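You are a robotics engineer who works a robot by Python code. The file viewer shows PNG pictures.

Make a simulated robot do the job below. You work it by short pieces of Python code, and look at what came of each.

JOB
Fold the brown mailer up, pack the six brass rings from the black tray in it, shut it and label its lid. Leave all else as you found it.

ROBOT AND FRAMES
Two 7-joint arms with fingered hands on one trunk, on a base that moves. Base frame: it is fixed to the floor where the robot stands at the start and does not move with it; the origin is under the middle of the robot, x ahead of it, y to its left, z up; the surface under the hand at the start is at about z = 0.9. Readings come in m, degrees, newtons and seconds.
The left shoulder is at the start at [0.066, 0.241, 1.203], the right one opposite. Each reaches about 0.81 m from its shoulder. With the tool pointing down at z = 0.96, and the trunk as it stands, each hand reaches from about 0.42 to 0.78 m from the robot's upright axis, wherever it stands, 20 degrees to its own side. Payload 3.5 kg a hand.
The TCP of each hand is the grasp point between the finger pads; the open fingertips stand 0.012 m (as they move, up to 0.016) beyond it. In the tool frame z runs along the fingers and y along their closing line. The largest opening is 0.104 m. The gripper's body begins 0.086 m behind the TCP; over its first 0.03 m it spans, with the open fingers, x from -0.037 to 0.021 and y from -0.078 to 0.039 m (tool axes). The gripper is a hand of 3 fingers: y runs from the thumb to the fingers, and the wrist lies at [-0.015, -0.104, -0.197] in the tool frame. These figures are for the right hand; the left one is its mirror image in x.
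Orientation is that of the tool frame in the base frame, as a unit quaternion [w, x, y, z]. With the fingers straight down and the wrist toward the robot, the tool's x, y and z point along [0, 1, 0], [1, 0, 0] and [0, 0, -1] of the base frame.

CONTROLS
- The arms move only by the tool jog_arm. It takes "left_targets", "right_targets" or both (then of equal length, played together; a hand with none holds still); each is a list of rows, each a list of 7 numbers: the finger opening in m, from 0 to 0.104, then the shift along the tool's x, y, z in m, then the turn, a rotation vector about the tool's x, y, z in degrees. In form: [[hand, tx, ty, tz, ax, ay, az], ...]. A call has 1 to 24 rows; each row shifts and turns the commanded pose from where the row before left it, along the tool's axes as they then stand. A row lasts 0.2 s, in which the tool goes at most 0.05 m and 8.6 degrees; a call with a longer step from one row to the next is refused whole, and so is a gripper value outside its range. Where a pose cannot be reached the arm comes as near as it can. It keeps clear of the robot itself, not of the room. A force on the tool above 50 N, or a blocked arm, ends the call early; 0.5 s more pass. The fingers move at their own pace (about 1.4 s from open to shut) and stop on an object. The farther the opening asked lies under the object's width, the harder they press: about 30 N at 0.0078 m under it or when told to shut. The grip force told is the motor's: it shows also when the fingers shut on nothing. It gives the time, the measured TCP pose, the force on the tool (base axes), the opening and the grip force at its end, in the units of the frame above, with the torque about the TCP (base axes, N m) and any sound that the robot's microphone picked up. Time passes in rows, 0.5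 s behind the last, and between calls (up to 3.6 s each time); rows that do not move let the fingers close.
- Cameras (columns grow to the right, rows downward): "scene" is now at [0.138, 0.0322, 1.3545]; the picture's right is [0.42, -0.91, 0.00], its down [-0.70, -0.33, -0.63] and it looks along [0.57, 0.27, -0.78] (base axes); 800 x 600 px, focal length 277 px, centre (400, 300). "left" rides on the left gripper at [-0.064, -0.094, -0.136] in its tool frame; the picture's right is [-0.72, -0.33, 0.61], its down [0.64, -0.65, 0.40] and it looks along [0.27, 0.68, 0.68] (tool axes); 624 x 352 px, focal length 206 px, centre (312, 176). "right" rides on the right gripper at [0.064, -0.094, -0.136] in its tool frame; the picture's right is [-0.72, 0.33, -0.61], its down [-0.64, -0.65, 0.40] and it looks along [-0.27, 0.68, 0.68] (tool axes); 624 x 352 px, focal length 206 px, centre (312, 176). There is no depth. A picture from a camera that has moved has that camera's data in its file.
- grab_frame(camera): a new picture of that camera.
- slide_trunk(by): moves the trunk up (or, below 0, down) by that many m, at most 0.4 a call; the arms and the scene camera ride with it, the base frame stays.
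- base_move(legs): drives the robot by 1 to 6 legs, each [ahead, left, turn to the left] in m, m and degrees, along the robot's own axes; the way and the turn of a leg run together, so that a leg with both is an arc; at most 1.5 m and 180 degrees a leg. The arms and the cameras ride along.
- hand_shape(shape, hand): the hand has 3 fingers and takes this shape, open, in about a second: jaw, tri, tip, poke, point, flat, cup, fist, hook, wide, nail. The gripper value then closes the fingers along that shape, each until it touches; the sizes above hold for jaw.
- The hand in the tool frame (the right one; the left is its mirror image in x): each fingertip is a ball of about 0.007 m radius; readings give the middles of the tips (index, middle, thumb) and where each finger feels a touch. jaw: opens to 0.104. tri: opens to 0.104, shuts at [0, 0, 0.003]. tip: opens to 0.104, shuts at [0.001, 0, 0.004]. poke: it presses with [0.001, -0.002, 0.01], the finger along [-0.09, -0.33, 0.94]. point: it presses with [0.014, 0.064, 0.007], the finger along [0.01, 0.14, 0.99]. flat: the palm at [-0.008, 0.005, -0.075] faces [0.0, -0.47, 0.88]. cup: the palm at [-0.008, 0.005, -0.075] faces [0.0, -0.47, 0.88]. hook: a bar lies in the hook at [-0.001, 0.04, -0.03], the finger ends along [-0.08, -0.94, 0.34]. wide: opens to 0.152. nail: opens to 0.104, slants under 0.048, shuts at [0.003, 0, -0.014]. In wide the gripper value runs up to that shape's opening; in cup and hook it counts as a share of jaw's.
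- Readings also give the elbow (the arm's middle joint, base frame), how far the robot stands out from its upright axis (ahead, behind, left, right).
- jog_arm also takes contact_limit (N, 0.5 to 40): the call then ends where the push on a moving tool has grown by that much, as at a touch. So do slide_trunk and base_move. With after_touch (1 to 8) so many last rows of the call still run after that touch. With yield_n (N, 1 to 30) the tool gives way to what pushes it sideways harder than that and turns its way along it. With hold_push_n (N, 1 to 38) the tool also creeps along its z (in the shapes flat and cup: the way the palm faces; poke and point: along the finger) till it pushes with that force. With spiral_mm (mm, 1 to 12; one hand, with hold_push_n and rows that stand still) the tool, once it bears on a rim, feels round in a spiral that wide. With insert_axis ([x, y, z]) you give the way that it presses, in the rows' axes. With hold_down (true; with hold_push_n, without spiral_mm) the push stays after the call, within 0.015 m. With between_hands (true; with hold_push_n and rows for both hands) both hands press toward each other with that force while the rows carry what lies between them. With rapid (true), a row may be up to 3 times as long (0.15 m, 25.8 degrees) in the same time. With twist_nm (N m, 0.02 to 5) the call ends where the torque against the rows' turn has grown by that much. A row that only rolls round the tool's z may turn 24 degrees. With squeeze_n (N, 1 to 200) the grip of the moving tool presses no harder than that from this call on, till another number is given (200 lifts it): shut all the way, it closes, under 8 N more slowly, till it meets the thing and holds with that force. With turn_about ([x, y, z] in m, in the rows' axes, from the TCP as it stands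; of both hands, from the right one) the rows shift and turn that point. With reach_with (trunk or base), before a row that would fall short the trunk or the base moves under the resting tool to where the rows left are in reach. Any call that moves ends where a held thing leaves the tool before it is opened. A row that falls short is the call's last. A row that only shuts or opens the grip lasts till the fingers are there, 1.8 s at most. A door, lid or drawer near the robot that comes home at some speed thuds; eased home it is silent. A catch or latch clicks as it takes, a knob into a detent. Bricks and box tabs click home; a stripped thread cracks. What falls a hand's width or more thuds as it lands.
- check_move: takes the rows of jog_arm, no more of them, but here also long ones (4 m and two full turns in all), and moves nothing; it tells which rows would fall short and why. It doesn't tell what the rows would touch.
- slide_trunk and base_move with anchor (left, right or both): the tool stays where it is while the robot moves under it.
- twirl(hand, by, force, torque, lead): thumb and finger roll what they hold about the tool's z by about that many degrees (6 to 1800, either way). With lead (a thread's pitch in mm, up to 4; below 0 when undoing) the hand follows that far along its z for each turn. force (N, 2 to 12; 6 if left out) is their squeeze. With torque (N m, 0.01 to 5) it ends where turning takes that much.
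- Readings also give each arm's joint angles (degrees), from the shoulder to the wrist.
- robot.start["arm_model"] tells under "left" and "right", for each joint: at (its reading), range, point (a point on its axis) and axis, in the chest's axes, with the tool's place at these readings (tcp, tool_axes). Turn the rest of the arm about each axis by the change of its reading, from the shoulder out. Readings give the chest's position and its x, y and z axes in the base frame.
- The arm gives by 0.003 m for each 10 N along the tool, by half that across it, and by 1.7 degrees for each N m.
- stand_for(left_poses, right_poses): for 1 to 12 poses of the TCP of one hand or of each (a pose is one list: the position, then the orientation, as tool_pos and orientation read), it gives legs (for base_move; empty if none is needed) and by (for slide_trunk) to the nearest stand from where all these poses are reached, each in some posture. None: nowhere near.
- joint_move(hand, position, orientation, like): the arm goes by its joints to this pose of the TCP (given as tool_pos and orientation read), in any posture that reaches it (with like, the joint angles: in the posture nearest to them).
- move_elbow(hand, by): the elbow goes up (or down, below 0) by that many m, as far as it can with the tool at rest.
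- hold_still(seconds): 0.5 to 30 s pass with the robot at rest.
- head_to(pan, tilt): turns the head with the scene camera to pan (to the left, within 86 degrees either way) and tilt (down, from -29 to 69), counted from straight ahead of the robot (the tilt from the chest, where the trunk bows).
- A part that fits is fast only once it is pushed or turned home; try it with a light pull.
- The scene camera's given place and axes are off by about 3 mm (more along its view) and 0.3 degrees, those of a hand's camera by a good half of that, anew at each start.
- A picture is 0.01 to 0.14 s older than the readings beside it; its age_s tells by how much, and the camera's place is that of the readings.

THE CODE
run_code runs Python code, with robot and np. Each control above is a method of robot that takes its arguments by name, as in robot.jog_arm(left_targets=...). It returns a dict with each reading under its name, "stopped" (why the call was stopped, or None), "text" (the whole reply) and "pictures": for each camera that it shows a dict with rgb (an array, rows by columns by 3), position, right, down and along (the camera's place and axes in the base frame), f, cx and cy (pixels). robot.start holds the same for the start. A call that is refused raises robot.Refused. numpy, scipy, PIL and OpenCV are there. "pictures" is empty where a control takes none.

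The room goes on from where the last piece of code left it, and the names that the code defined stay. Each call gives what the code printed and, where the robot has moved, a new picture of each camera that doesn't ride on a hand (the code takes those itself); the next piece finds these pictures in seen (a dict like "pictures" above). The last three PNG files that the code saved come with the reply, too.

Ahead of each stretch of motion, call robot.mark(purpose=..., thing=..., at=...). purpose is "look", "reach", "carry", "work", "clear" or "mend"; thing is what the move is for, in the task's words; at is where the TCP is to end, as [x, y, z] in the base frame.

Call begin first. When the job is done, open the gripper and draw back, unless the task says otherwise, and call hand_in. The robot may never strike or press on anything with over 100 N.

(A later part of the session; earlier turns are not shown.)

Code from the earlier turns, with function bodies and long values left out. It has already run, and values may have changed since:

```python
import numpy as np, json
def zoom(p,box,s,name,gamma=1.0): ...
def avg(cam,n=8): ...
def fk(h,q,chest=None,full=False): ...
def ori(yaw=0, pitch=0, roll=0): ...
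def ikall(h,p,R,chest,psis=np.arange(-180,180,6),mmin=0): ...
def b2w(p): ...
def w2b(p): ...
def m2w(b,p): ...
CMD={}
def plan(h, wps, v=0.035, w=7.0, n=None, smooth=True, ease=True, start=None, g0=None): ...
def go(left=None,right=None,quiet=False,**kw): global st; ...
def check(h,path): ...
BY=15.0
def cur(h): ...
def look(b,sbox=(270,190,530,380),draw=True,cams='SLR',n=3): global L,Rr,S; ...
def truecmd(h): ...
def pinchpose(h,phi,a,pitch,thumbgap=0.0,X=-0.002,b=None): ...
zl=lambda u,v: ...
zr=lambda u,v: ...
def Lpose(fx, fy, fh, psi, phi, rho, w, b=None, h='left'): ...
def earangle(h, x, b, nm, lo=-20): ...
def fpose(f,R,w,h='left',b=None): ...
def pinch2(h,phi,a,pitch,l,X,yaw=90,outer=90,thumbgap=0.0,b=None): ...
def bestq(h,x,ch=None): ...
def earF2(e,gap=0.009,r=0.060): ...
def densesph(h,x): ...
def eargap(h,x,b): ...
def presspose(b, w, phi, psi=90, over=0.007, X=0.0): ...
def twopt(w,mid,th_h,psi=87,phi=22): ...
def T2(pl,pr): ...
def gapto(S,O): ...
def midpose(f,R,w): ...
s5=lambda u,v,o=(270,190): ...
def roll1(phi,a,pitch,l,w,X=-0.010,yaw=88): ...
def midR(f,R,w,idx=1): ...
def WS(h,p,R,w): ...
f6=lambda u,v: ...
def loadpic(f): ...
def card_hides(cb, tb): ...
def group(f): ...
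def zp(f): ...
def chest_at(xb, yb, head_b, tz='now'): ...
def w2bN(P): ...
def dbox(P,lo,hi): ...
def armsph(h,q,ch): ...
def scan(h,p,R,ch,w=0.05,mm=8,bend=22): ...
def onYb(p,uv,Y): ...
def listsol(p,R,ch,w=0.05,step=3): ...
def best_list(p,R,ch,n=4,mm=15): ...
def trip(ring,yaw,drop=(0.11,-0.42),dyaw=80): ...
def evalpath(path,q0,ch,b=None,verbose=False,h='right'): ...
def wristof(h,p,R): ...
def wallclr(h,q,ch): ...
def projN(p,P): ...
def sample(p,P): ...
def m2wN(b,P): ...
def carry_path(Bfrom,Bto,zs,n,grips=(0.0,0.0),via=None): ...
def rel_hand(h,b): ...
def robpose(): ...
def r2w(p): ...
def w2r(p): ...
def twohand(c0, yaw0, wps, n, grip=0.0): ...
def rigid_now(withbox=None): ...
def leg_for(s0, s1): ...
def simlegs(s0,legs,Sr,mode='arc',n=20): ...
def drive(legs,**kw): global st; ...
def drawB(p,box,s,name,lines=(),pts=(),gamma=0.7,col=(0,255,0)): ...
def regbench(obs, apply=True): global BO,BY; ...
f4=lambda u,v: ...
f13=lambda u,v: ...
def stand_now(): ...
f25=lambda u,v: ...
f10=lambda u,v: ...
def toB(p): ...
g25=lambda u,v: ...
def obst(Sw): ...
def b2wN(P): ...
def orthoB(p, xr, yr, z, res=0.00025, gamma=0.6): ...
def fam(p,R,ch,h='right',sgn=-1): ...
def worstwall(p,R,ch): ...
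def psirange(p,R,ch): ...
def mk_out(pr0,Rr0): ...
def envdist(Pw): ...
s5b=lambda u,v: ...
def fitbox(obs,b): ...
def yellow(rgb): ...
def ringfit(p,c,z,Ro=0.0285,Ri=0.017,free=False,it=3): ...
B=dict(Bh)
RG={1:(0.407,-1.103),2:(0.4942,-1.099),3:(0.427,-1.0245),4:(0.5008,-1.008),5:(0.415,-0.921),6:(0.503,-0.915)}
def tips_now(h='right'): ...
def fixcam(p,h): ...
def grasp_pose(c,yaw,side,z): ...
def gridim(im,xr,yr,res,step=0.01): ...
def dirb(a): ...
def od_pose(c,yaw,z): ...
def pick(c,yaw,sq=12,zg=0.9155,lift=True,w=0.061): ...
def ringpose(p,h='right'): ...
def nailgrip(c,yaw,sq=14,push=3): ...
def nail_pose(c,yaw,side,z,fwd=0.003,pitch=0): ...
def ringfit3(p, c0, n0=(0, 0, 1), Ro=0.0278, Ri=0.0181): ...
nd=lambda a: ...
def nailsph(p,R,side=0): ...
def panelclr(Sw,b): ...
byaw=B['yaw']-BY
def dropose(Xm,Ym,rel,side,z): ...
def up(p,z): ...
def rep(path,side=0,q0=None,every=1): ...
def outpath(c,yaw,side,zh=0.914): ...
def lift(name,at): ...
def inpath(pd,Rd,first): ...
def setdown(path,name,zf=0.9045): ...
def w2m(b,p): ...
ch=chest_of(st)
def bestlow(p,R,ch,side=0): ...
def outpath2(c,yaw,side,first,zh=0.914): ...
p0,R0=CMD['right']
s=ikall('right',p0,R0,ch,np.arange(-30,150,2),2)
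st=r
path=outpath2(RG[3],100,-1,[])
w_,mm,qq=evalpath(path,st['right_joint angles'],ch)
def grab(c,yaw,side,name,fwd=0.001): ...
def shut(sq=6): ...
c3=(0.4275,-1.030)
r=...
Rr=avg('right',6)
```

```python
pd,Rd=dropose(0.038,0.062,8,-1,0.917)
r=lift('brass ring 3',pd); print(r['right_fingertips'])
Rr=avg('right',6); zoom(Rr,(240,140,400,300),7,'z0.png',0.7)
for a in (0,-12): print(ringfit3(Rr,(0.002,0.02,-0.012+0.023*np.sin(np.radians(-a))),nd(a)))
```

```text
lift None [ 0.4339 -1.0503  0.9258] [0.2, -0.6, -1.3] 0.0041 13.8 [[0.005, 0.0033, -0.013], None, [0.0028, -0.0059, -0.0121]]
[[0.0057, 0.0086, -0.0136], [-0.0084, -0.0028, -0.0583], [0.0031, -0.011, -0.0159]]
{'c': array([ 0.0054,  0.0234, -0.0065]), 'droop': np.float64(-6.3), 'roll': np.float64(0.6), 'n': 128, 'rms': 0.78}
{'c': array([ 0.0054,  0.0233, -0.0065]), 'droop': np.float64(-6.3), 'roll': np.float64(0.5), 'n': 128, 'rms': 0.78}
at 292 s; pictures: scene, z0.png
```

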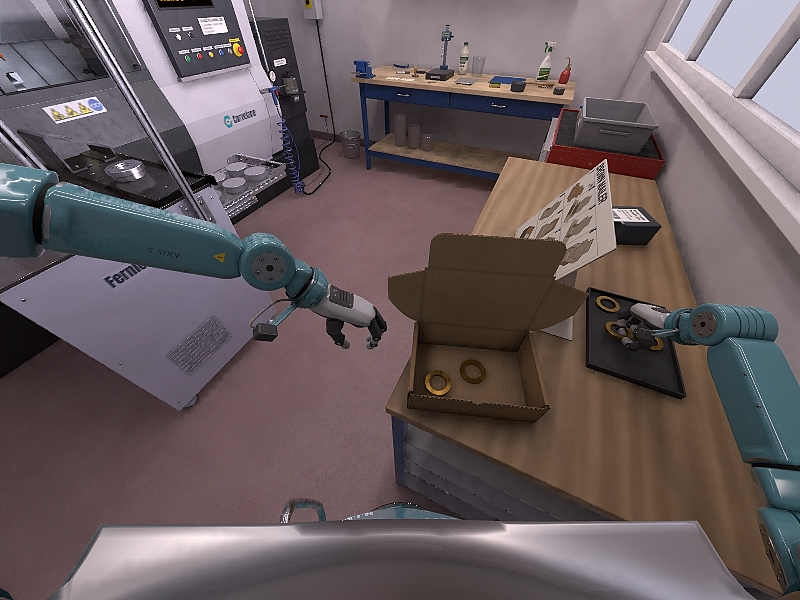

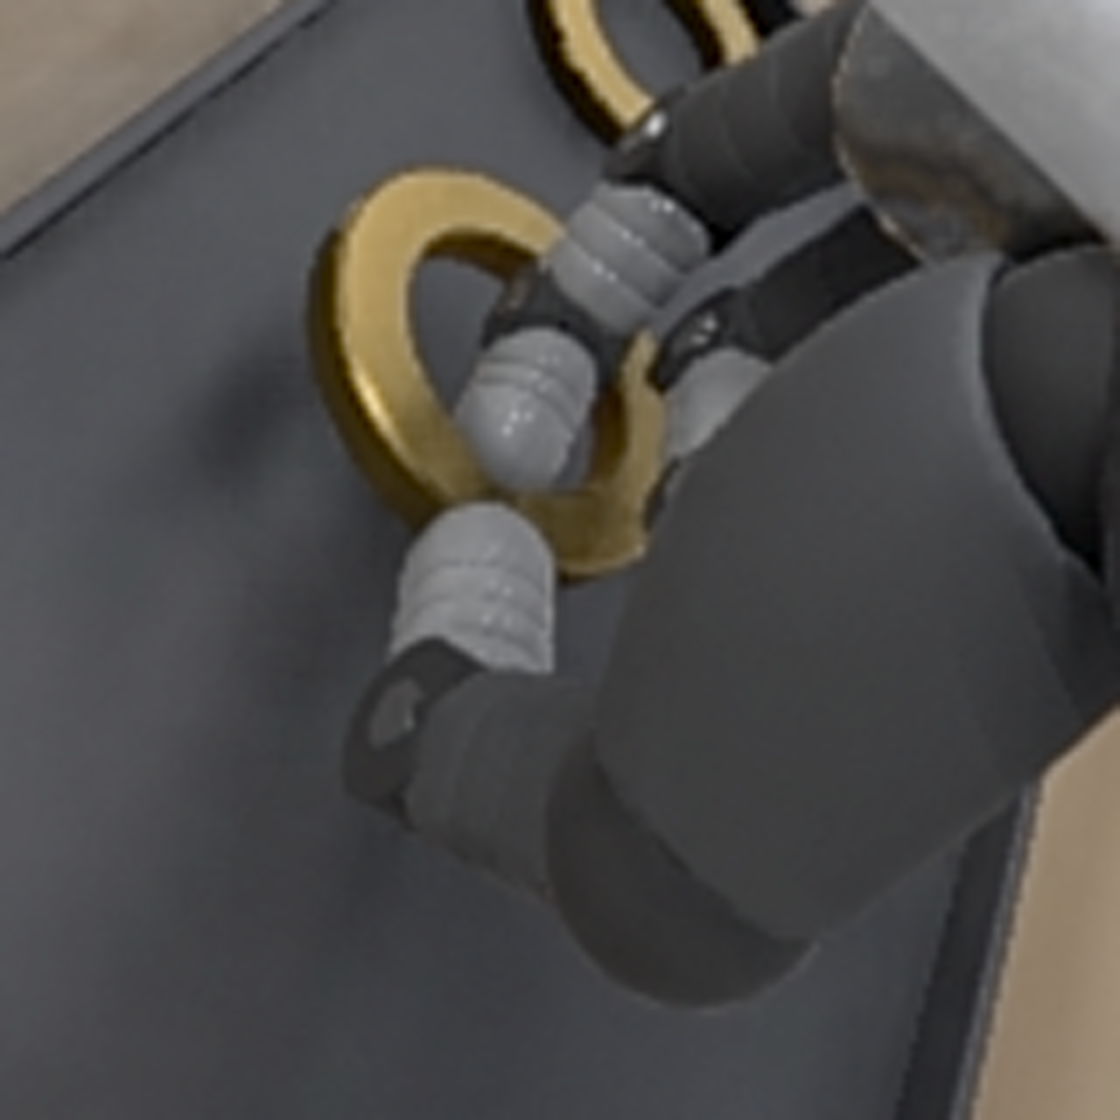

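```python
def dropose2(Xm,Ym,rel,z,off=(0.005,0.022)):
    R=ori(BY+byaw+rel,0,0); c=m2w(B,[Xm,Ym,0]); p=c-R@np.array([off[0],off[1],0]); p[2]=z
    return p,R
def inpath(pd,Rd,first,v=0.027):
    return plan('right',first+[(b2w([0.345,-1.195,1.003]),ori(BY+122),0),(b2w([0.258,-1.233,1.009]),ori(BY+124),0),(up(pd,0.997)+b2w([0.024,-0.002,0])-b2w([0,0,0]),Rd,0),(up(pd,0.955),Rd,0),(pd,Rd,0)],v=v,w=6)
pd,Rd=dropose2(0.036,0.064,6,0.912)
path=inpath(pd,Rd,[(b2w([0.415,-1.10,0.962]),ori(BY+108),0)])
qq=rep(path,-1)
```

```text
[ 0.429 -1.061  0.935] [7, 40, 14, 94, 36, -68, 5] 46 sill 0.065 elb [ 0.53 -1.43  1.08] [('wR', 0.0849, 19), ('lid', 0.1453, 19)]
[ 0.422 -1.082  0.951] [2, 42, 16, 101, 39, -71, 6] 43 sill 0.076 elb [ 0.54 -1.44  1.08] [('wR', 0.094, 19), ('lid', 0.148, 19)]
[ 0.414 -1.104  0.964] [-1, 41, 18, 107, 41, -74, 4] 36 wall 0.072 elb [ 0.55 -1.45  1.08] [('wR', 0.1064, 19), ('lid', 0.1532, 19)]
[ 0.402 -1.126  0.975] [-4, 41, 20, 113, 43, -76, 4] 30 wall 0.069 elb [ 0.55 -1.46  1.08] [('wR', 0.0955, 6), ('oR', 0.1435, 36)]
[ 0.388 -1.147  0.986] [-6, 40, 22, 119, 44, -79, 4] 25 wall 0.067 elb [ 0.55 -1.47  1.08] [('wR', 0.0749, 6), ('oR', 0.1218, 36)]
[ 0.371 -1.168  0.995] [-7, 40, 22, 124, 44, -81, 5] 19 wall 0.066 elb [ 0.55 -1.48  1.08] [('wR', 0.0519, 23), ('oR', 0.0994, 36)]
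[ 0.353 -1.187  1.001] [-8, 39, 21, 129, 45, -83, 6] 15 wall 0.066 elb [ 0.55 -1.48  1.08] [('wR', 0.0347, 23), ('oR', 0.0775, 35)]
[ 0.335 -1.203  1.004] [-8, 39, 18, 132, 44, -84, 8] 11 wall 0.068 elb [ 0.55 -1.48  1.08] [('wR', 0.0272, 22), ('oR', 0.0563, 35)]
[ 0.312 -1.214  1.007] [-6, 39, 13, 135, 41, -86, 12] 8 wall 0.073 elb [ 0.55 -1.48  1.07] [('wR', 0.0271, 22), ('oR', 0.0344, 35)]
[ 0.285 -1.224  1.008] [-3, 37, 8, 137, 36, -89, 15] 6 wall 0.091 elb [ 0.53 -1.47  1.06] [('oR', 0.0201, 34), ('lR', 0.0201, 34)]
[ 0.259 -1.233  1.009] [1, 34, 2, 138, 32, -92, 17] 5 card 0.107 elb [ 0.51 -1.46  1.05] [('lR', 0.0182, 33), ('iR', 0.0182, 33)]
[ 0.232 -1.243  1.009] [5, 31, -5, 140, 25, -96, 21] 4 card 0.117 elb [ 0.49 -1.45  1.04] [('lR', 0.0217, 43), ('iR', 0.0217, 43)]
[ 0.204 -1.254  1.008] [8, 27, -13, 140, 18, -99, 25] 4 card 0.128 elb [ 0.46 -1.45  1.04] [('lid', 0.0285, 33), ('lR', 0.0357, 42)]
[ 0.175 -1.264  1.006] [11, 23, -20, 139, 12, -102, 28] 5 card 0.142 elb [ 0.44 -1.44  1.03] [('lid', 0.0289, 33), ('back', 0.0354, 33)]
[ 0.148 -1.273  1.004] [14, 19, -25, 137, 5, -104, 30] 6 card 0.156 elb [ 0.41 -1.44  1.02] [('lid', 0.0284, 33), ('back', 0.0337, 33)]
[ 0.124 -1.279  1.001] [15, 14, -30, 134, 0, -105, 32] 9 card 0.169 elb [ 0.38 -1.45  1.02] [('lid', 0.0262, 33), ('back', 0.0304, 33)]
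[ 0.104 -1.281  0.997] [16, 10, -32, 131, -5, -105, 32] 9 card 0.176 elb [ 0.36 -1.45  1.02] [('lid', 0.0218, 33), ('back', 0.0248, 33)]
[ 0.087 -1.28   0.979] [15, 7, -33, 127, -8, -101, 31] 13 card 0.178 elb [ 0.35 -1.46  1.01] [('back', 0.0149, 33), ('lid', 0.0153, 33)]
[ 0.08  -1.279  0.951] [13, 8, -34, 122, -10, -95, 33] 19 card 0.174 elb [ 0.36 -1.47  1.01] [('back', 0.0111, 33), ('lid', 0.0123, 22)]
[ 0.08  -1.279  0.925] [11, 9, -34, 119, -10, -90, 35] 24 card 0.169 elb [ 0.37 -1.48  1.01] [('back', 0.0105, 33), ('base', 0.0118, 33)]
[ 0.08  -1.279  0.912] [10, 9, -34, 117, -11, -87, 35] 26 card 0.168 elb [ 0.37 -1.49  1.01] [('base', -0.0009, 33), ('back', 0.0102, 33)]
at 292 s; pictures: none, as the robot has not moved
```

```python
def setdown(path,name,zf=0.897):
    pd,Rd,_=path[-1]
    robot.mark(purpose='carry',thing=name,at=[float(v) for v in np.round(up(pd,zf+0.003),3)])
    r=go(right=path,quiet=True)
    print('in',r['stopped'],np.round(w2b(cur('right')[0]),4),r['right_wrist_force'],r['right_gripper_width'],r['right_finger_force'],r.get('right_touch'),r.get('heard'),'elb',np.round(w2b(np.array(st['right_elbow'])),3))
    if r['stopped']: return r
    r=go(right=[(up(pd,z),Rd,0) for z in np.linspace(pd[2],zf,5)[1:]],contact_limit=2,quiet=True)
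    print('down',r['stopped'] is not None,np.round(w2b(cur('right')[0]),4),r['right_wrist_force'],r['right_gripper_width'],r.get('right_touch'),r.get('heard'))
    truecmd('right'); p0,R0=CMD['right']
    robot.mark(purpose='clear',thing=name,at=[float(v) for v in np.round(p0,3)])
    r=go(right=[(p0,R0,0.018)],quiet=True); print('open',r['right_gripper_width'],r['right_wrist_force'],r.get('right_touch'),r.get('heard'))
    return r
r=setdown(path,'brass ring 3')
look(B,cams='R',draw=False,n=4)
```

```text
in None [ 0.0826 -1.2801  0.9129] [1.0, -0.9, 0.8] 0.0026 14.5 [[0.0018, 0.0019, -0.0111], None, [0.0036, -0.0079, -0.0116]] None elb [ 0.386 -1.46   1.014]
down True [ 0.0813 -1.2794  0.904 ] [0.7, 0.6, 0.9] 0.0034 [[0.0039, 0.0018, -0.0099], None, [0.0038, -0.0073, -0.012]] None
open 0.0212 [-1.1, 1.0, 0.3] None None
at 300 s; pictures: scene, o2.png
```

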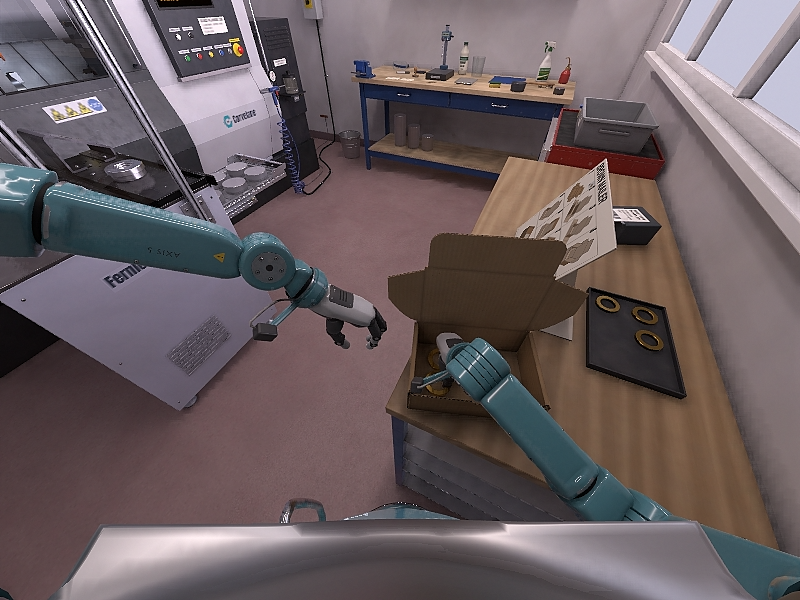

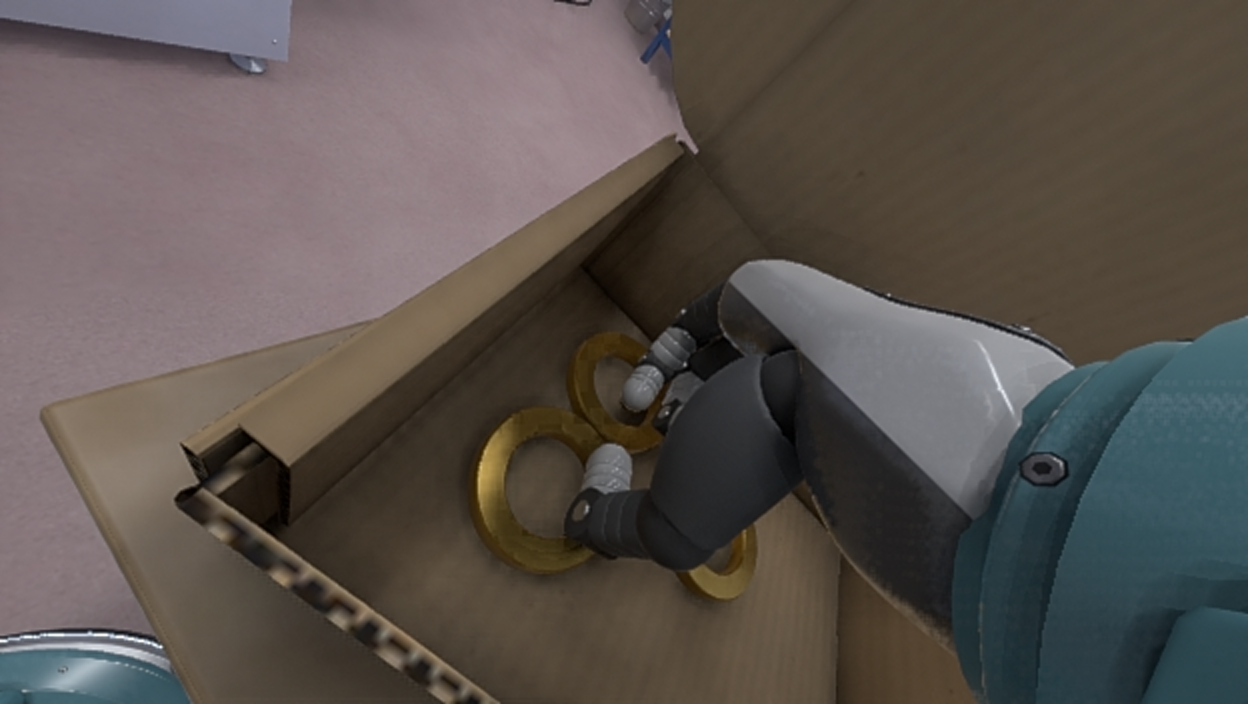

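```python
def leave(c,yaw,name,zh=0.914,fwd=0.001):
    truecmd('right'); p0,R0=CMD['right']
    ph,Rh=nail_pose(c,yaw,-1,zh,fwd=fwd)
    first=[(up(p0,0.95),R0,0.02),(up(p0,0.988)+b2w([0.024,-0.003,0])-b2w([0,0,0]),R0,0.02)]
    if w2b(p0)[0]<0.17: first+=[(b2w([0.25,-1.237,0.998]),ori(BY+124),0.02)]
    else: first[1]=(up(p0,0.99)+b2w([0.006,-0.003,0])-b2w([0,0,0]),R0,0.02); first+=[(b2w([0.27,-1.232,1.0]),ori(BY+122),0.02)]
    return plan('right',first+[(b2w([0.345,-1.193,0.992]),ori(BY+116),0.02),(up(ph,0.952)+(b2w([0.41,-1.17,0])-up(ph,0))*0.3,ori(BY+yaw+0.2*(116-yaw)),0.02),(up(ph,0.928),Rh,0.02),(ph,Rh,0.02)],v=0.04,w=7)
c4=(0.4995,-1.014)
path=leave(c4,88,'brass ring 4')
qq=rep(path)
```

```text
[ 0.081 -1.28   0.927] [14, 13, -38, 120, -7, -91, 39] 23 card 0.178 elb [ 0.38 -1.46  1.02] [('back', 0.0128, 22), ('lid', 0.0148, 23)]
[ 0.085 -1.28   0.966] [17, 12, -37, 125, -5, -99, 38] 15 card 0.187 elb [ 0.37 -1.45  1.02] [('lid', 0.0157, 22), ('back', 0.0215, 22)]
[ 0.112 -1.283  0.989] [15, 14, -33, 132, -2, -104, 34] 11 card 0.183 elb [ 0.38 -1.45  1.02] [('lid', 0.0269, 22), ('front', 0.0388, 29)]
[ 0.145 -1.276  0.994] [12, 19, -27, 136, 4, -102, 31] 7 card 0.165 elb [ 0.41 -1.45  1.02] [('lid', 0.0318, 22), ('front', 0.0389, 29)]
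[ 0.186 -1.262  0.996] [9, 26, -18, 139, 14, -98, 28] 5 card 0.141 elb [ 0.46 -1.45  1.03] [('lid', 0.0322, 22), ('front', 0.0413, 29)]
[ 0.227 -1.246  0.998] [4, 33, -8, 139, 24, -92, 24] 5 card 0.12 elb [ 0.5  -1.45  1.05] [('lR', 0.0281, 27), ('iR', 0.0281, 27)]
[ 0.265 -1.231  0.998] [-2, 36, 2, 138, 31, -88, 18] 6 wall 0.097 elb [ 0.52 -1.47  1.06] [('oR', 0.0239, 20), ('lR', 0.0239, 20)]
[ 0.303 -1.216  0.996] [-6, 38, 10, 135, 35, -85, 17] 8 wall 0.077 elb [ 0.54 -1.48  1.07] [('wR', 0.0245, 22), ('oR', 0.0456, 21)]
[ 0.338 -1.198  0.993] [-9, 38, 16, 132, 38, -83, 13] 12 wall 0.071 elb [ 0.55 -1.49  1.07] [('wR', 0.0266, 23), ('oR', 0.0798, 21)]
[ 0.369 -1.176  0.988] [-9, 38, 20, 127, 39, -81, 11] 17 wall 0.068 elb [ 0.55 -1.49  1.07] [('wR', 0.0534, 23), ('oR', 0.1156, 22)]
[ 0.4   -1.151  0.981] [-8, 39, 23, 121, 39, -79, 11] 23 wall 0.066 elb [ 0.55 -1.48  1.08] [('wR', 0.0896, 6), ('oR', 0.1527, 19)]
[ 0.43  -1.125  0.972] [-6, 40, 23, 113, 38, -76, 11] 30 wall 0.066 elb [ 0.55 -1.47  1.08] [('wR', 0.1208, 19), ('oR', 0.1625, 19)]
[ 0.457 -1.097  0.961] [-3, 42, 22, 105, 37, -73, 11] 38 wall 0.067 elb [ 0.55 -1.46  1.08] [('wR', 0.1147, 19), ('lid', 0.1685, 19)]
[ 0.481 -1.067  0.948] [2, 43, 20, 96, 35, -70, 12] 45 sill 0.052 elb [ 0.55 -1.44  1.09] [('wR', 0.1163, 19), ('lid', 0.1786, 19)]
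[ 0.501 -1.036  0.93 ] [9, 42, 17, 84, 33, -66, 10] 49 sill 0.031 elb [ 0.53 -1.42  1.09] [('wR', 0.126, 19), ('lid', 0.1931, 19)]
[ 0.501 -1.035  0.914] [9, 41, 16, 82, 32, -63, 10] 51 sill 0.041 elb [ 0.53 -1.42  1.09] [('wR', 0.1255, 19), ('oR', 0.1923, 19)]
at 300 s; pictures: scene
```

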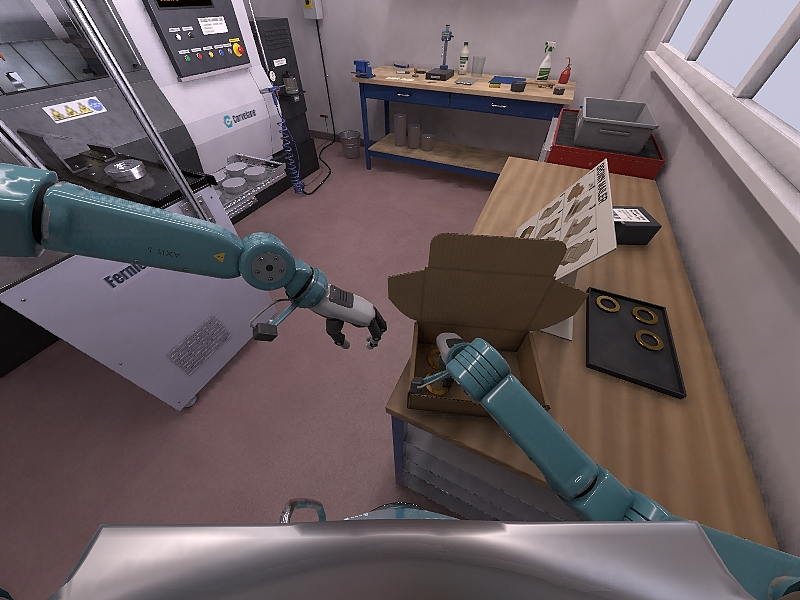

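```python
path=leave(c4,76,'brass ring 4')
w_,mm,qq=evalpath(path,st['right_joint angles'],ch); print(w_,mm)
robot.mark(purpose='reach',thing='brass ring 4',at=[float(v) for v in np.round(path[-1][0],3)])
if w_[0]>0.035:
    r=go(right=path,squeeze_n=6)
    print(np.round(w2b(np.array(st['right_elbow'])),3),r['right_fingertips'])
    look(B,cams='R',draw=False,n=4)
    for k in (4,5,6): print(k,ringfit(fixcam(Rr,'right'),RG[k],0.912,free=True),ringfit(Rr,RG[k],0.912,free=True))
```

```text
(0.041, 'sill') 5
t 303.5 stopped None
  right [0.9902, -0.4348, 0.9157] [0.001, -0.055, 0.998, 0.001] F [0.3, -0.4, 0.2] w 0.0199 gf 0.1 q [9.5, 39.8, 14.0, 85.6, 20.9, -67.9, 27.0] elb [1.151, -0.7796, 1.0792]
   right joints allow a turn about the tool's z of : [100.0, -80.0]
   stops so far : 1, the hardest at 50 N
   err mm right [ 0.4 -2.8  1.7] 0.3
[ 0.526 -1.417  1.079] [[0.0024, 0.0183, -0.0133], [-0.0084, -0.0044, -0.047], [0.0016, -0.0188, -0.0142]]
4 (array([ 0.4973, -1.0096,  0.0272,  0.0174]), 64, 0.29) (array([ 0.4978, -1.011 ,  0.0276,  0.0176]), 63, 0.26)
5 (array([ 0.414 , -0.9259,  0.0274,  0.0175]), 90, 0.47) (array([ 0.4138, -0.9261,  0.0277,  0.0177]), 90, 0.47)
6 (array([ 0.4959, -0.9302,  0.0273,  0.0168]), 90, 0.55) (array([ 0.4968, -0.9305,  0.0277,  0.0171]), 90, 0.57)
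at 304 s; pictures: scene, o2.png
```

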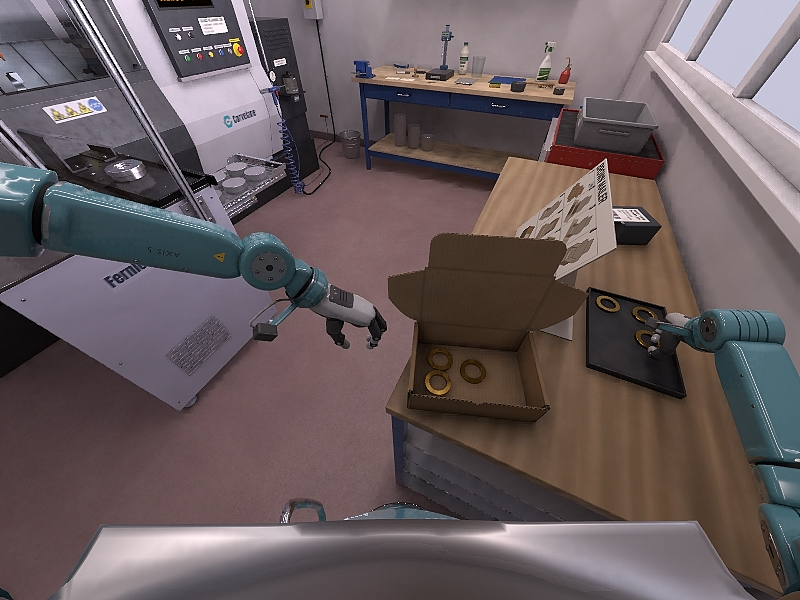

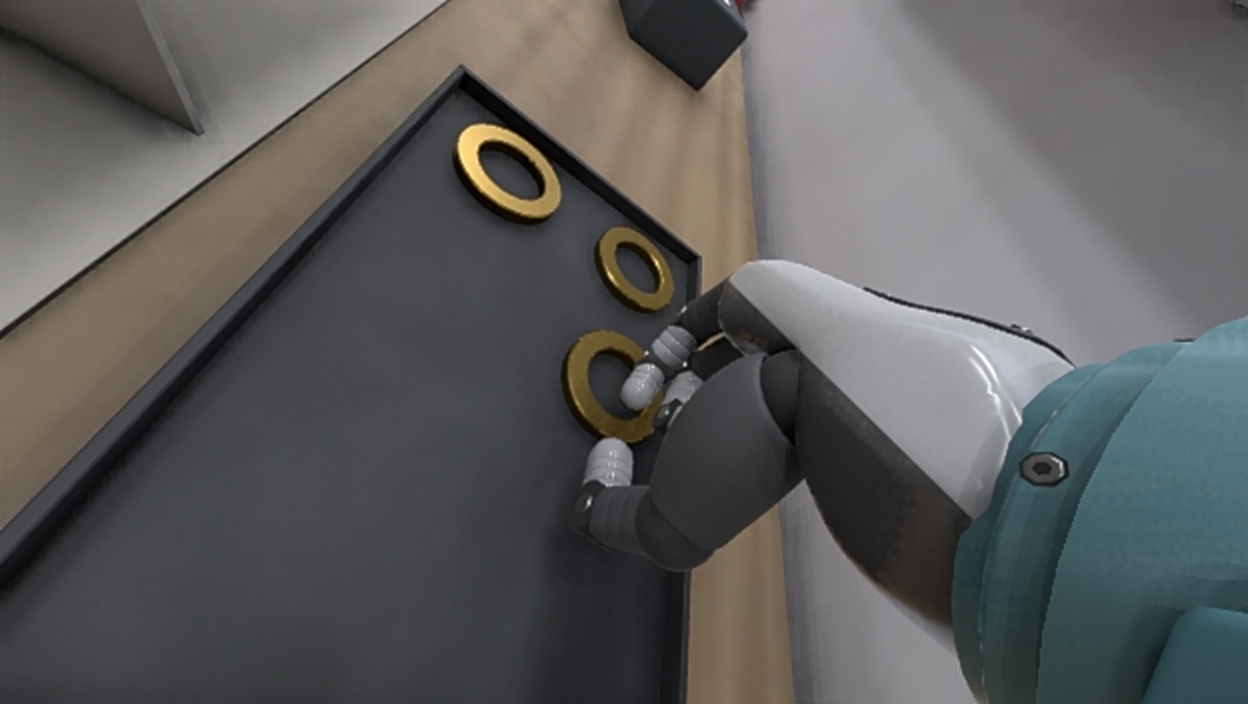

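```python
def ringxy(p,c):
    p=fixcam(p,'right'); f=ringfit(p,c,0.912,free=True)[0]; cam=w2b(p['position'])
    k=0.0457/(f[2]+f[3]); k=1+(k-1)*0.6
    return cam[:2]+(f[:2]-cam[:2])*k, round(cam[2]+(0.912-cam[2])*k,4)
c4,zz=ringxy(Rr,c4); print(c4,zz)
r=grab(c4,76,-1,'brass ring 4')
if cur('right')[0][2]<0.903:
    r=shut()
Rr=avg('right',6); zoom(Rr,(240,140,400,300),5,'z0.png',0.7)
print(ringfit3(Rr,(0.002,0.02,-0.013),nd(0)))
```

```text
[ 0.49856206 -1.00809227] 0.91
down True [ 0.4964 -1.0317  0.8997] [0.2, -0.2, 1.4] [[0.0069, 0.0136, -0.0072], None, None] [[0.0024, 0.0183, -0.0133], [-0.0084, -0.0044, -0.047], [0.0016, -0.0188, -0.0142]]
[ 0.4965 -1.0307  0.8995]
shut None [ 0.497  -1.0299  0.8987] [-0.2, 0.7, 2.4] 0.0076 5.7 [[0.0051, 0.0073, -0.0101], None, [0.0019, -0.0063, -0.014]] [[0.0044, 0.0096, -0.0147], [-0.0098, -0.0037, -0.0479], [0.0019, -0.0121, -0.0152]]
[ 0.4963 -1.0308  0.8967]
{'c': array([ 0.0011,  0.0201, -0.0145]), 'droop': np.float64(-0.3), 'roll': np.float64(-4.2), 'n': 92, 'rms': 0.3}
at 307 s; pictures: scene, z0.png
```

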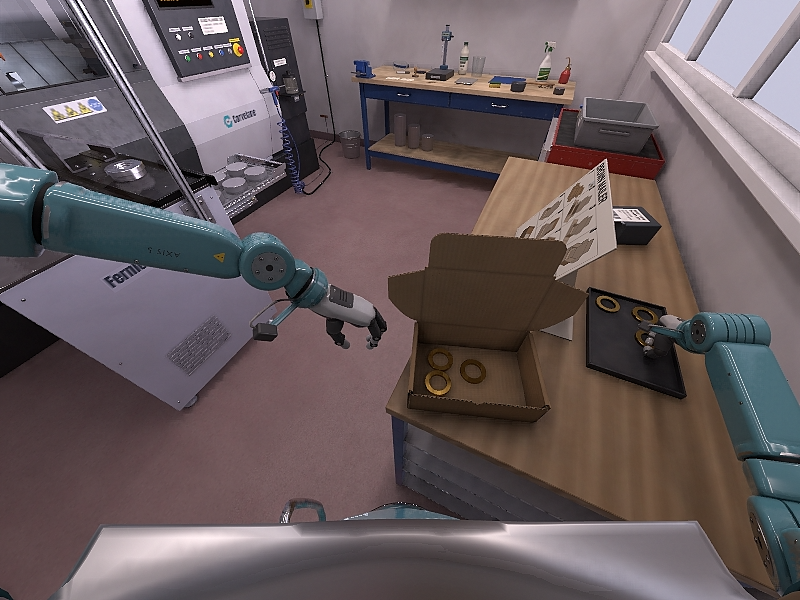

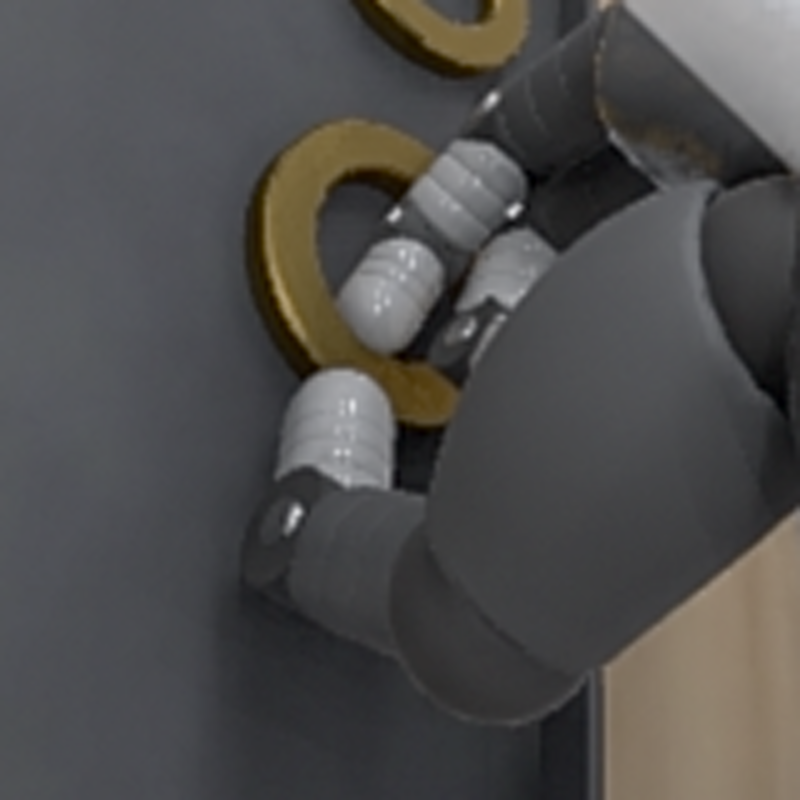

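```python
pd,Rd=dropose2(-0.028,-0.068,-50,0.912)
r=lift('brass ring 4',pd); print(r['right_fingertips'])
Rr=avg('right',6); zoom(Rr,(240,140,400,300),5,'z0.png',0.7)
print(ringfit3(Rr,(0.002,0.022,-0.008),nd(-8)))
for Xm,Ym,rel in [(-0.028,-0.068,-40),(-0.028,-0.068,-55),(-0.028,-0.066,-70),(0.038,-0.07,0),(0.038,-0.07,-20),(-0.045,0.003,-70),(0.0135,-0.009,-30)]:
    p,R=dropose2(Xm,Ym,rel,0.903)
    print(Xm,Ym,rel,[x for x in panelclr(nailsph(p,R,-1),B) if x[0]!='base'],bestlow(p,R,ch,-1))
```

```text
lift None [ 0.4967 -1.0314  0.9259] [-0.3, -0.1, -1.2] 0.0044 14.0 [[0.0042, 0.0036, -0.0126], None, [0.0032, -0.0059, -0.0103]]
[[0.0049, 0.0082, -0.0138], [-0.0079, -0.0027, -0.0583], [0.0022, -0.0101, -0.0156]]
{'c': array([ 0.0046,  0.0222, -0.0055]), 'droop': np.float64(-7.1), 'roll': np.float64(3.1), 'n': 114, 'rms': 1.01}
-0.028 -0.068 -40 [('front', -0.0184, 31), ('iR', 0.0112, 25)] ([-11, -6, -19, 127, -43, -93, 51], 17, 'card', 0.176, array([ 0.35, -1.61,  1.01]))
-0.028 -0.068 -55 [('front', -0.0064, 31), ('iR', 0.0123, 25)] ([-6, -8, -21, 122, -49, -102, 64], 13, 'card', 0.179, array([ 0.33, -1.59,  1.01]))
-0.028 -0.066 -70 [('front', 0.0082, 31), ('iR', 0.0169, 44)] ([-2, -15, -18, 115, -57, -107, 73], 8, 'card', 0.183, array([ 0.28, -1.59,  1.02]))
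0.038 -0.07 0 [('back', 0.0086, 33), ('lR', 0.0095, 1)] ([-5, -2, -1, 125, -6, -79, 5], 19, 'card', 0.111, array([ 0.36, -1.57,  1.  ]))
0.038 -0.07 -20 [('back', 0.0099, 22), ('iR', 0.0099, 25)] ([-3, -2, -10, 123, -24, -85, 31], 21, 'card', 0.11, array([ 0.35, -1.56,  1.  ]))
-0.045 0.003 -70 [('front', -0.0088, 31), ('iL', 0.0318, 31)] ([-1, -20, -28, 108, -61, -111, 82], 3, 'card', 0.214, array([ 0.26, -1.6 ,  1.02]))
0.0135 -0.009 -30 [('front', 0.017, 30), ('back', 0.0346, 34)] ([0, -3, -27, 118, -37, -95, 52], 20, 'card', 0.152, array([ 0.34, -1.56,  1.  ]))
at 309 s; pictures: scene, z0.png
```

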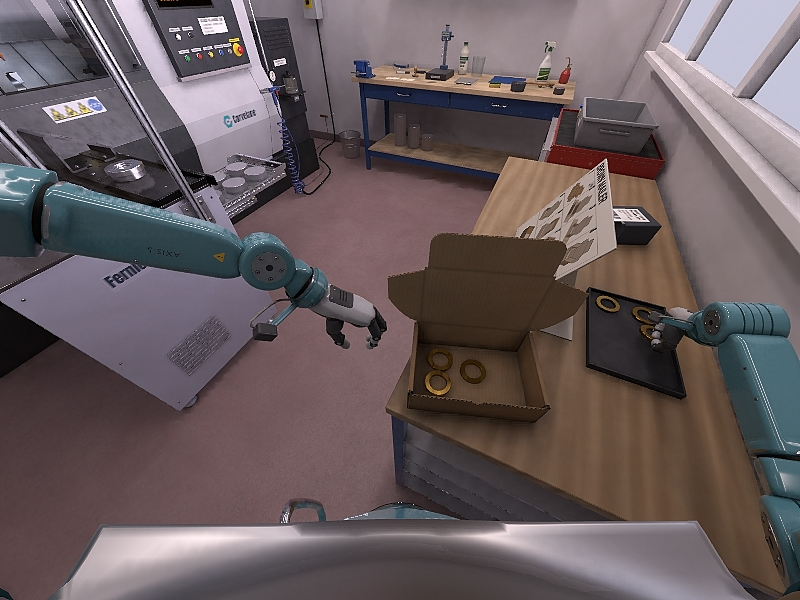

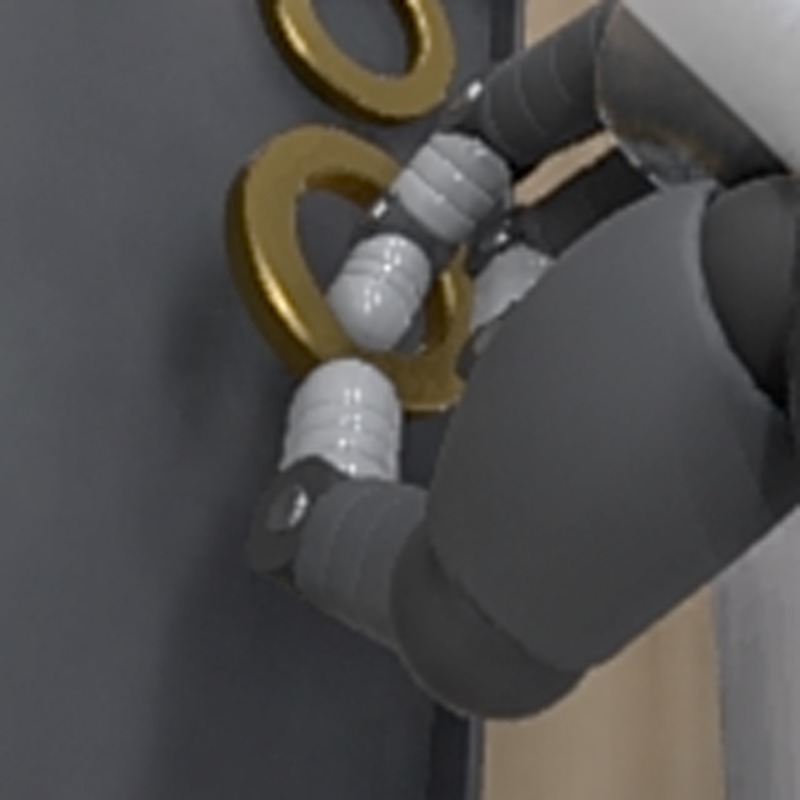

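```python
def inpath(pd,Rd,first,v=0.028):
    near=w2b(pd)[0]>0.17
    mid=[(b2w([0.35,-1.195,1.003]),ori(BY+112),0),(b2w([0.265,-1.233,1.009]),ori(BY+114),0)]
    top=up(pd,1.003 if near else 0.997)+b2w([0.004,-0.008,0] if near else [0.02,-0.002,0])-b2w([0,0,0])
    return plan('right',first+mid+[(top,Rd,0),(up(pd,0.96),Rd,0),(pd,Rd,0)],v=v,w=6)
pd,Rd=dropose2(0.033,-0.067,2,0.913)
path=inpath(pd,Rd,[(b2w([0.455,-1.10,0.962]),ori(BY+90),0)])
qq=rep(path,-1); check('right',path)
```

```text
[ 0.491 -1.043  0.932] [8, 41, 15, 89, 23, -70, 26] 45 sill 0.048 elb [ 0.53 -1.42  1.08] [('wR', 0.0988, 19), ('lid', 0.1667, 19)]
[ 0.479 -1.064  0.944] [3, 42, 16, 97, 27, -72, 25] 43 sill 0.062 elb [ 0.54 -1.44  1.09] [('wR', 0.0944, 19), ('lid', 0.1589, 19)]
[ 0.466 -1.085  0.954] [-1, 42, 19, 103, 29, -74, 23] 40 wall 0.072 elb [ 0.55 -1.45  1.08] [('wR', 0.0953, 19), ('lid', 0.1542, 19)]
[ 0.452 -1.104  0.964] [-4, 41, 21, 109, 31, -76, 20] 34 wall 0.069 elb [ 0.55 -1.46  1.08] [('wR', 0.1011, 19), ('lid', 0.1527, 19)]
[ 0.436 -1.124  0.973] [-6, 40, 23, 115, 33, -78, 19] 29 wall 0.067 elb [ 0.55 -1.47  1.08] [('wR', 0.1099, 19), ('lid', 0.1524, 19)]
[ 0.418 -1.142  0.982] [-8, 39, 23, 120, 34, -80, 18] 24 wall 0.066 elb [ 0.55 -1.48  1.08] [('wR', 0.1116, 6), ('lid', 0.1535, 19)]
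[ 0.398 -1.159  0.991] [-9, 39, 23, 124, 36, -82, 17] 19 wall 0.065 elb [ 0.55 -1.49  1.08] [('wR', 0.0885, 6), ('oR', 0.133, 36)]
[ 0.377 -1.176  0.997] [-9, 39, 21, 129, 36, -84, 17] 15 wall 0.066 elb [ 0.55 -1.49  1.08] [('wR', 0.0645, 23), ('oR', 0.1075, 36)]
[ 0.356 -1.191  1.002] [-9, 39, 19, 132, 37, -85, 17] 12 wall 0.068 elb [ 0.55 -1.49  1.07] [('wR', 0.0428, 23), ('oR', 0.0828, 36)]
[ 0.334 -1.204  1.005] [-8, 39, 15, 135, 35, -87, 19] 8 wall 0.071 elb [ 0.55 -1.48  1.07] [('wR', 0.029, 22), ('oR', 0.0596, 36)]
[ 0.31  -1.216  1.007] [-5, 36, 11, 138, 31, -90, 21] 6 wall 0.087 elb [ 0.53 -1.48  1.06] [('wR', 0.0258, 22), ('oR', 0.0377, 35)]
[ 0.285 -1.226  1.009] [-2, 34, 5, 140, 27, -94, 23] 4 wall 0.104 elb [ 0.52 -1.47  1.05] [('oR', 0.0221, 35), ('lR', 0.0221, 35)]
[ 0.26  -1.235  1.009] [2, 31, -1, 141, 22, -97, 25] 3 card 0.109 elb [ 0.5  -1.47  1.04] [('oR', 0.0181, 33), ('lR', 0.0181, 33)]
[ 0.229 -1.245  1.007] [6, 27, -10, 141, 15, -101, 29] 3 card 0.118 elb [ 0.47 -1.46  1.04] [('lR', 0.0197, 43), ('iR', 0.0197, 43)]
[ 0.208 -1.25   1.003] [8, 24, -15, 140, 9, -103, 31] 4 card 0.122 elb [ 0.45 -1.46  1.03] [('lid', 0.0244, 33), ('lR', 0.0255, 42)]
[ 0.204 -1.244  0.982] [6, 24, -15, 136, 7, -97, 31] 7 card 0.116 elb [ 0.45 -1.46  1.03] [('lR', 0.0155, 42), ('iR', 0.0155, 42)]
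[ 0.204 -1.242  0.952] [3, 24, -16, 132, 5, -91, 31] 11 card 0.114 elb [ 0.46 -1.48  1.02] [('back', 0.0142, 33), ('iR', 0.0149, 42)]
[ 0.204 -1.242  0.925] [0, 23, -16, 129, 3, -85, 31] 15 card 0.115 elb [ 0.46 -1.49  1.02] [('base', 0.0122, 33), ('back', 0.0136, 33)]
[ 0.204 -1.242  0.913] [-1, 23, -17, 127, 3, -82, 31] 16 card 0.115 elb [ 0.46 -1.5   1.02] [('base', 0.0001, 33), ('back', 0.0134, 33)]
check right every row is in reach
right fingertips at the last pose, as now bent (base frame): [[0.778, -0.724, 0.929], [0.795, -0.724, 0.973], [0.793, -0.737, 0.931]]
at 309 s; pictures: scene
```

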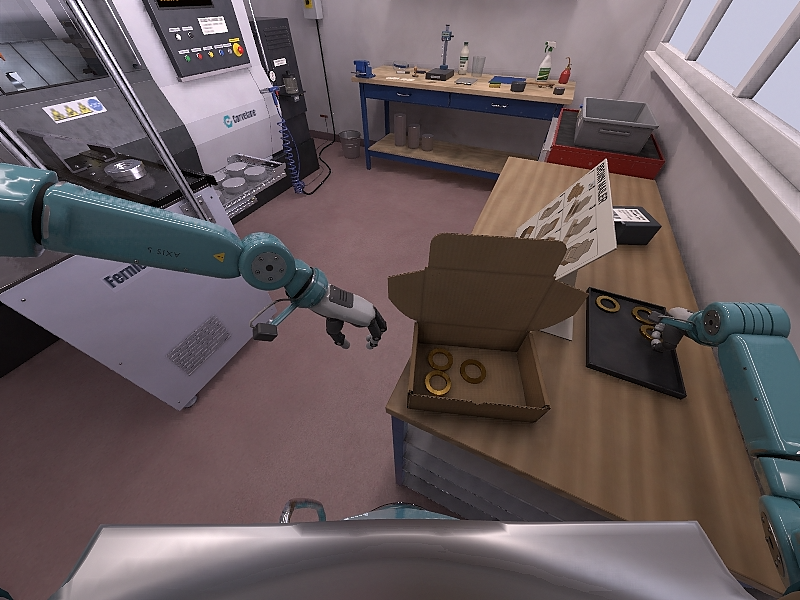

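```python
r=setdown(path,'brass ring 4')
look(B,cams='R',draw=False,n=4)
for c_ in [(0.033,-0.067),(0.0135,-0.009),(0.036,0.064),(-0.024,0.064)]:
    f=ringfit(fixcam(Rr,'right'),w2b(m2w(B,[*c_,0])),0.909,free=True); print(f, None if f is None else np.round(w2m(B,b2w([f[0][0],f[0][1],0.9])),4))
```

```text
in None [ 0.2033 -1.2421  0.9138] [0.3, 0.1, 0.0] 0.0037 13.4 [[0.002, 0.0035, -0.0111], None, [0.0028, -0.0056, -0.012]] None elb [ 0.482 -1.477  1.035]
down False [ 0.2019 -1.2414  0.8996] [0.8, -1.3, 1.7] 0.004 [[0.0016, 0.0018, -0.0094], None, [0.0029, -0.0069, -0.0127]] None
open 0.0188 [0.0, 0.3, -0.1] None None
(array([ 0.194 , -1.2258,  0.0283,  0.0169]), 25, 0.66) [ 0.0291 -0.0686  0.    ]
(array([ 0.1433, -1.2607,  0.0282,  0.0165]), 52, 0.51) [ 0.0119 -0.0095  0.    ]
(array([ 0.0726, -1.2653,  0.0277,  0.0166]), 33, 3.35) [0.0297 0.059  0.    ]
(array([ 0.0828, -1.3167,  0.0274,  0.0178]), 67, 0.7) [-0.0223  0.0655  0.    ]
at 316 s; pictures: scene, o2.png
```

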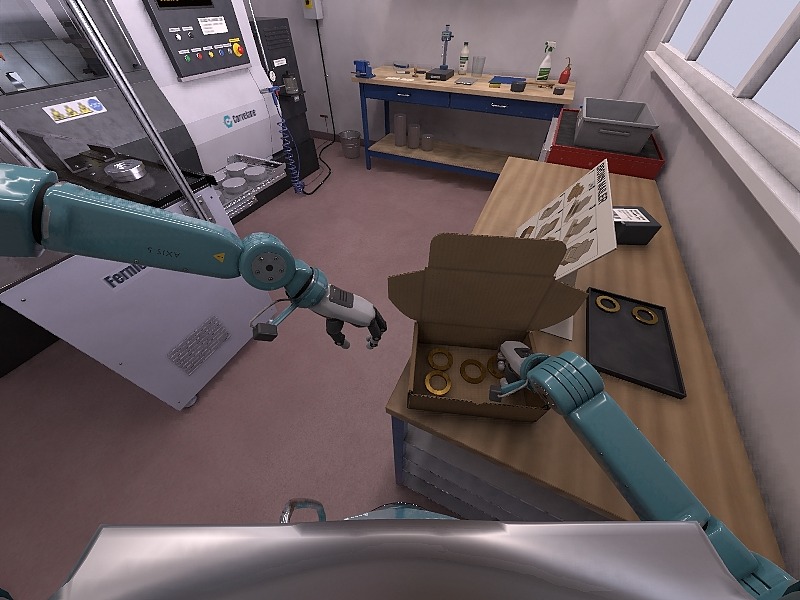

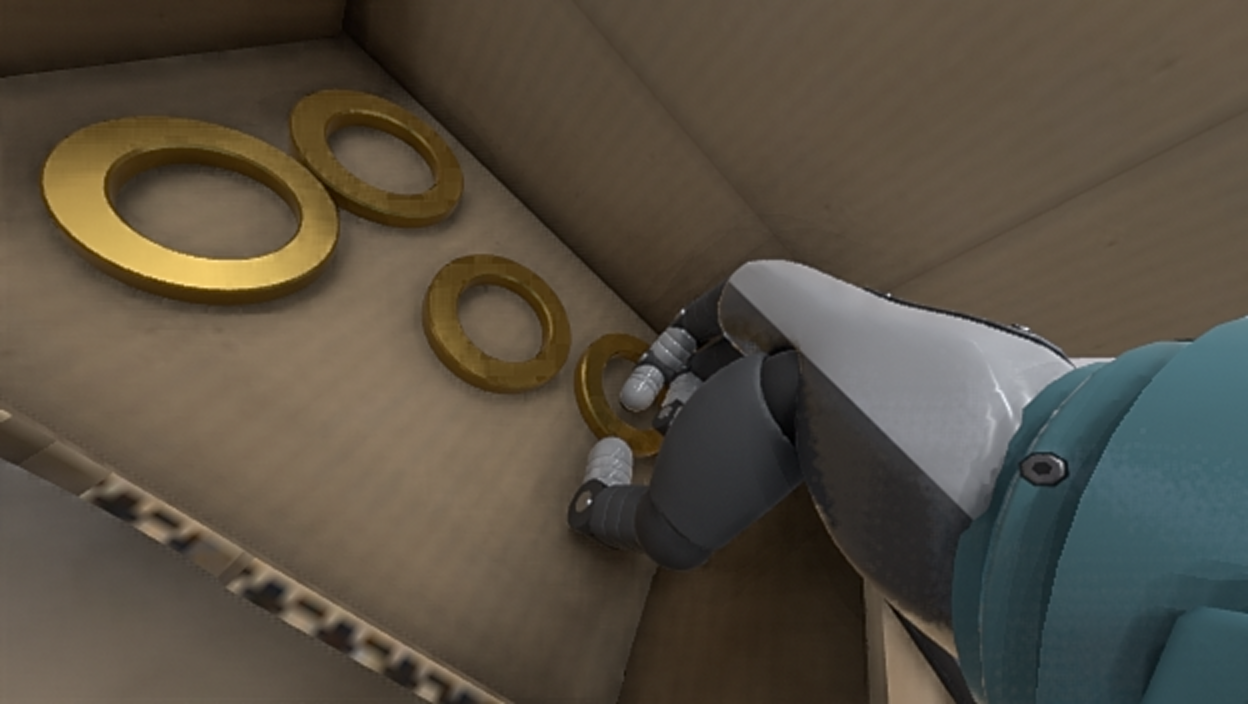

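```python
c5=(0.415,-0.926)
def leave(c,yaw,zh=0.914,fwd=0.001):
    truecmd('right'); p0,R0=CMD['right']
    ph,Rh=nail_pose(c,yaw,-1,zh,fwd=fwd)
    first=[(up(p0,0.95),R0,0.02),(up(p0,0.988)+b2w([0.024,-0.003,0])-b2w([0,0,0]),R0,0.02)]
    if w2b(p0)[0]<0.17: first+=[(b2w([0.25,-1.237,0.999]),ori(BY+122),0.02)]
    else: first[1]=(up(p0,0.99)+b2w([0.006,-0.003,0])-b2w([0,0,0]),R0,0.02); first+=[(b2w([0.265,-1.234,1.001]),ori(BY+118),0.02)]
    return plan('right',first+[(b2w([0.35,-1.192,0.992]),ori(BY+114),0.02),(up(ph,0.962)+(b2w([0.42,-1.17,0])-up(ph,0))*0.45,ori(BY+yaw+0.3*(114-yaw)),0.02),(up(ph,0.927),Rh,0.02),(ph,Rh,0.02)],v=0.04,w=7)
path=leave(c5,92)
qq=rep(path); check('right',path)
```

```text
[ 0.204 -1.241  0.92 ] [1, 28, -20, 128, 5, -83, 36] 16 card 0.114 elb [ 0.48 -1.48  1.03] [('back', 0.014, 22), ('iR', 0.0162, 25)]
[ 0.204 -1.241  0.958] [5, 29, -19, 133, 8, -91, 36] 10 card 0.114 elb [ 0.47 -1.46  1.04] [('lid', 0.015, 22), ('back', 0.017, 22)]
[ 0.211 -1.244  0.991] [7, 29, -16, 138, 12, -98, 35] 6 card 0.117 elb [ 0.47 -1.45  1.04] [('lid', 0.021, 22), ('wR', 0.0305, 25)]
[ 0.248 -1.238  1.   ] [2, 36, -6, 140, 23, -93, 30] 4 wall 0.107 elb [ 0.51 -1.46  1.06] [('lR', 0.0253, 27), ('iR', 0.0254, 27)]
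[ 0.287 -1.227  1.   ] [-4, 38, 5, 139, 31, -88, 23] 5 wall 0.082 elb [ 0.54 -1.47  1.07] [('wR', 0.0301, 22), ('oR', 0.0366, 20)]
[ 0.325 -1.213  0.997] [-10, 40, 13, 136, 36, -83, 20] 8 wall 0.063 elb [ 0.56 -1.49  1.08] [('wR', 0.0302, 23), ('oR', 0.0661, 21)]
[ 0.351 -1.191  0.992] [-10, 41, 17, 130, 38, -81, 16] 13 wall 0.06 elb [ 0.56 -1.49  1.08] [('wR', 0.0361, 23), ('oR', 0.0947, 21)]
[ 0.368 -1.161  0.987] [-7, 42, 17, 124, 38, -79, 16] 20 wall 0.062 elb [ 0.56 -1.47  1.08] [('wR', 0.0552, 24), ('oR', 0.1195, 22)]
[ 0.385 -1.127  0.98 ] [-3, 43, 15, 116, 38, -77, 15] 27 wall 0.065 elb [ 0.56 -1.46  1.09] [('wR', 0.0803, 7), ('lid', 0.1341, 19)]
[ 0.401 -1.091  0.973] [3, 45, 12, 107, 37, -74, 15] 36 wall 0.07 elb [ 0.55 -1.44  1.09] [('wR', 0.0797, 19), ('lid', 0.1264, 19)]
[ 0.416 -1.057  0.965] [9, 44, 10, 98, 35, -72, 13] 42 sill 0.067 elb [ 0.54 -1.41  1.09] [('wR', 0.0663, 19), ('lid', 0.127, 19)]
[ 0.424 -1.018  0.956] [18, 42, 6, 86, 33, -69, 11] 45 sill 0.044 elb [ 0.52 -1.39  1.1 ] [('wR', 0.0653, 19), ('lid', 0.1338, 19)]
[ 0.422 -0.973  0.945] [30, 39, 2, 71, 30, -65, 7] 49 sill 0.043 elb [ 0.48 -1.35  1.11] [('wR', 0.0785, 19), ('lid', 0.1452, 19)]
[ 0.418 -0.948  0.929] [37, 36, -1, 59, 27, -60, 6] 54 sill 0.056 elb [ 0.46 -1.33  1.12] [('wR', 0.0924, 19), ('lid', 0.1545, 19)]
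[ 0.418 -0.947  0.914] [37, 36, -1, 56, 26, -57, 6] 54 prop 0.063 elb [ 0.46 -1.33  1.12] [('wR', 0.0927, 19), ('lid', 0.1546, 19)]
check right every row is in reach
right fingertips at the last pose, as now bent (base frame): [[0.878, -0.364, 0.929], [0.895, -0.378, 0.963], [0.89, -0.394, 0.93]]
at 316 s; pictures: scene
```

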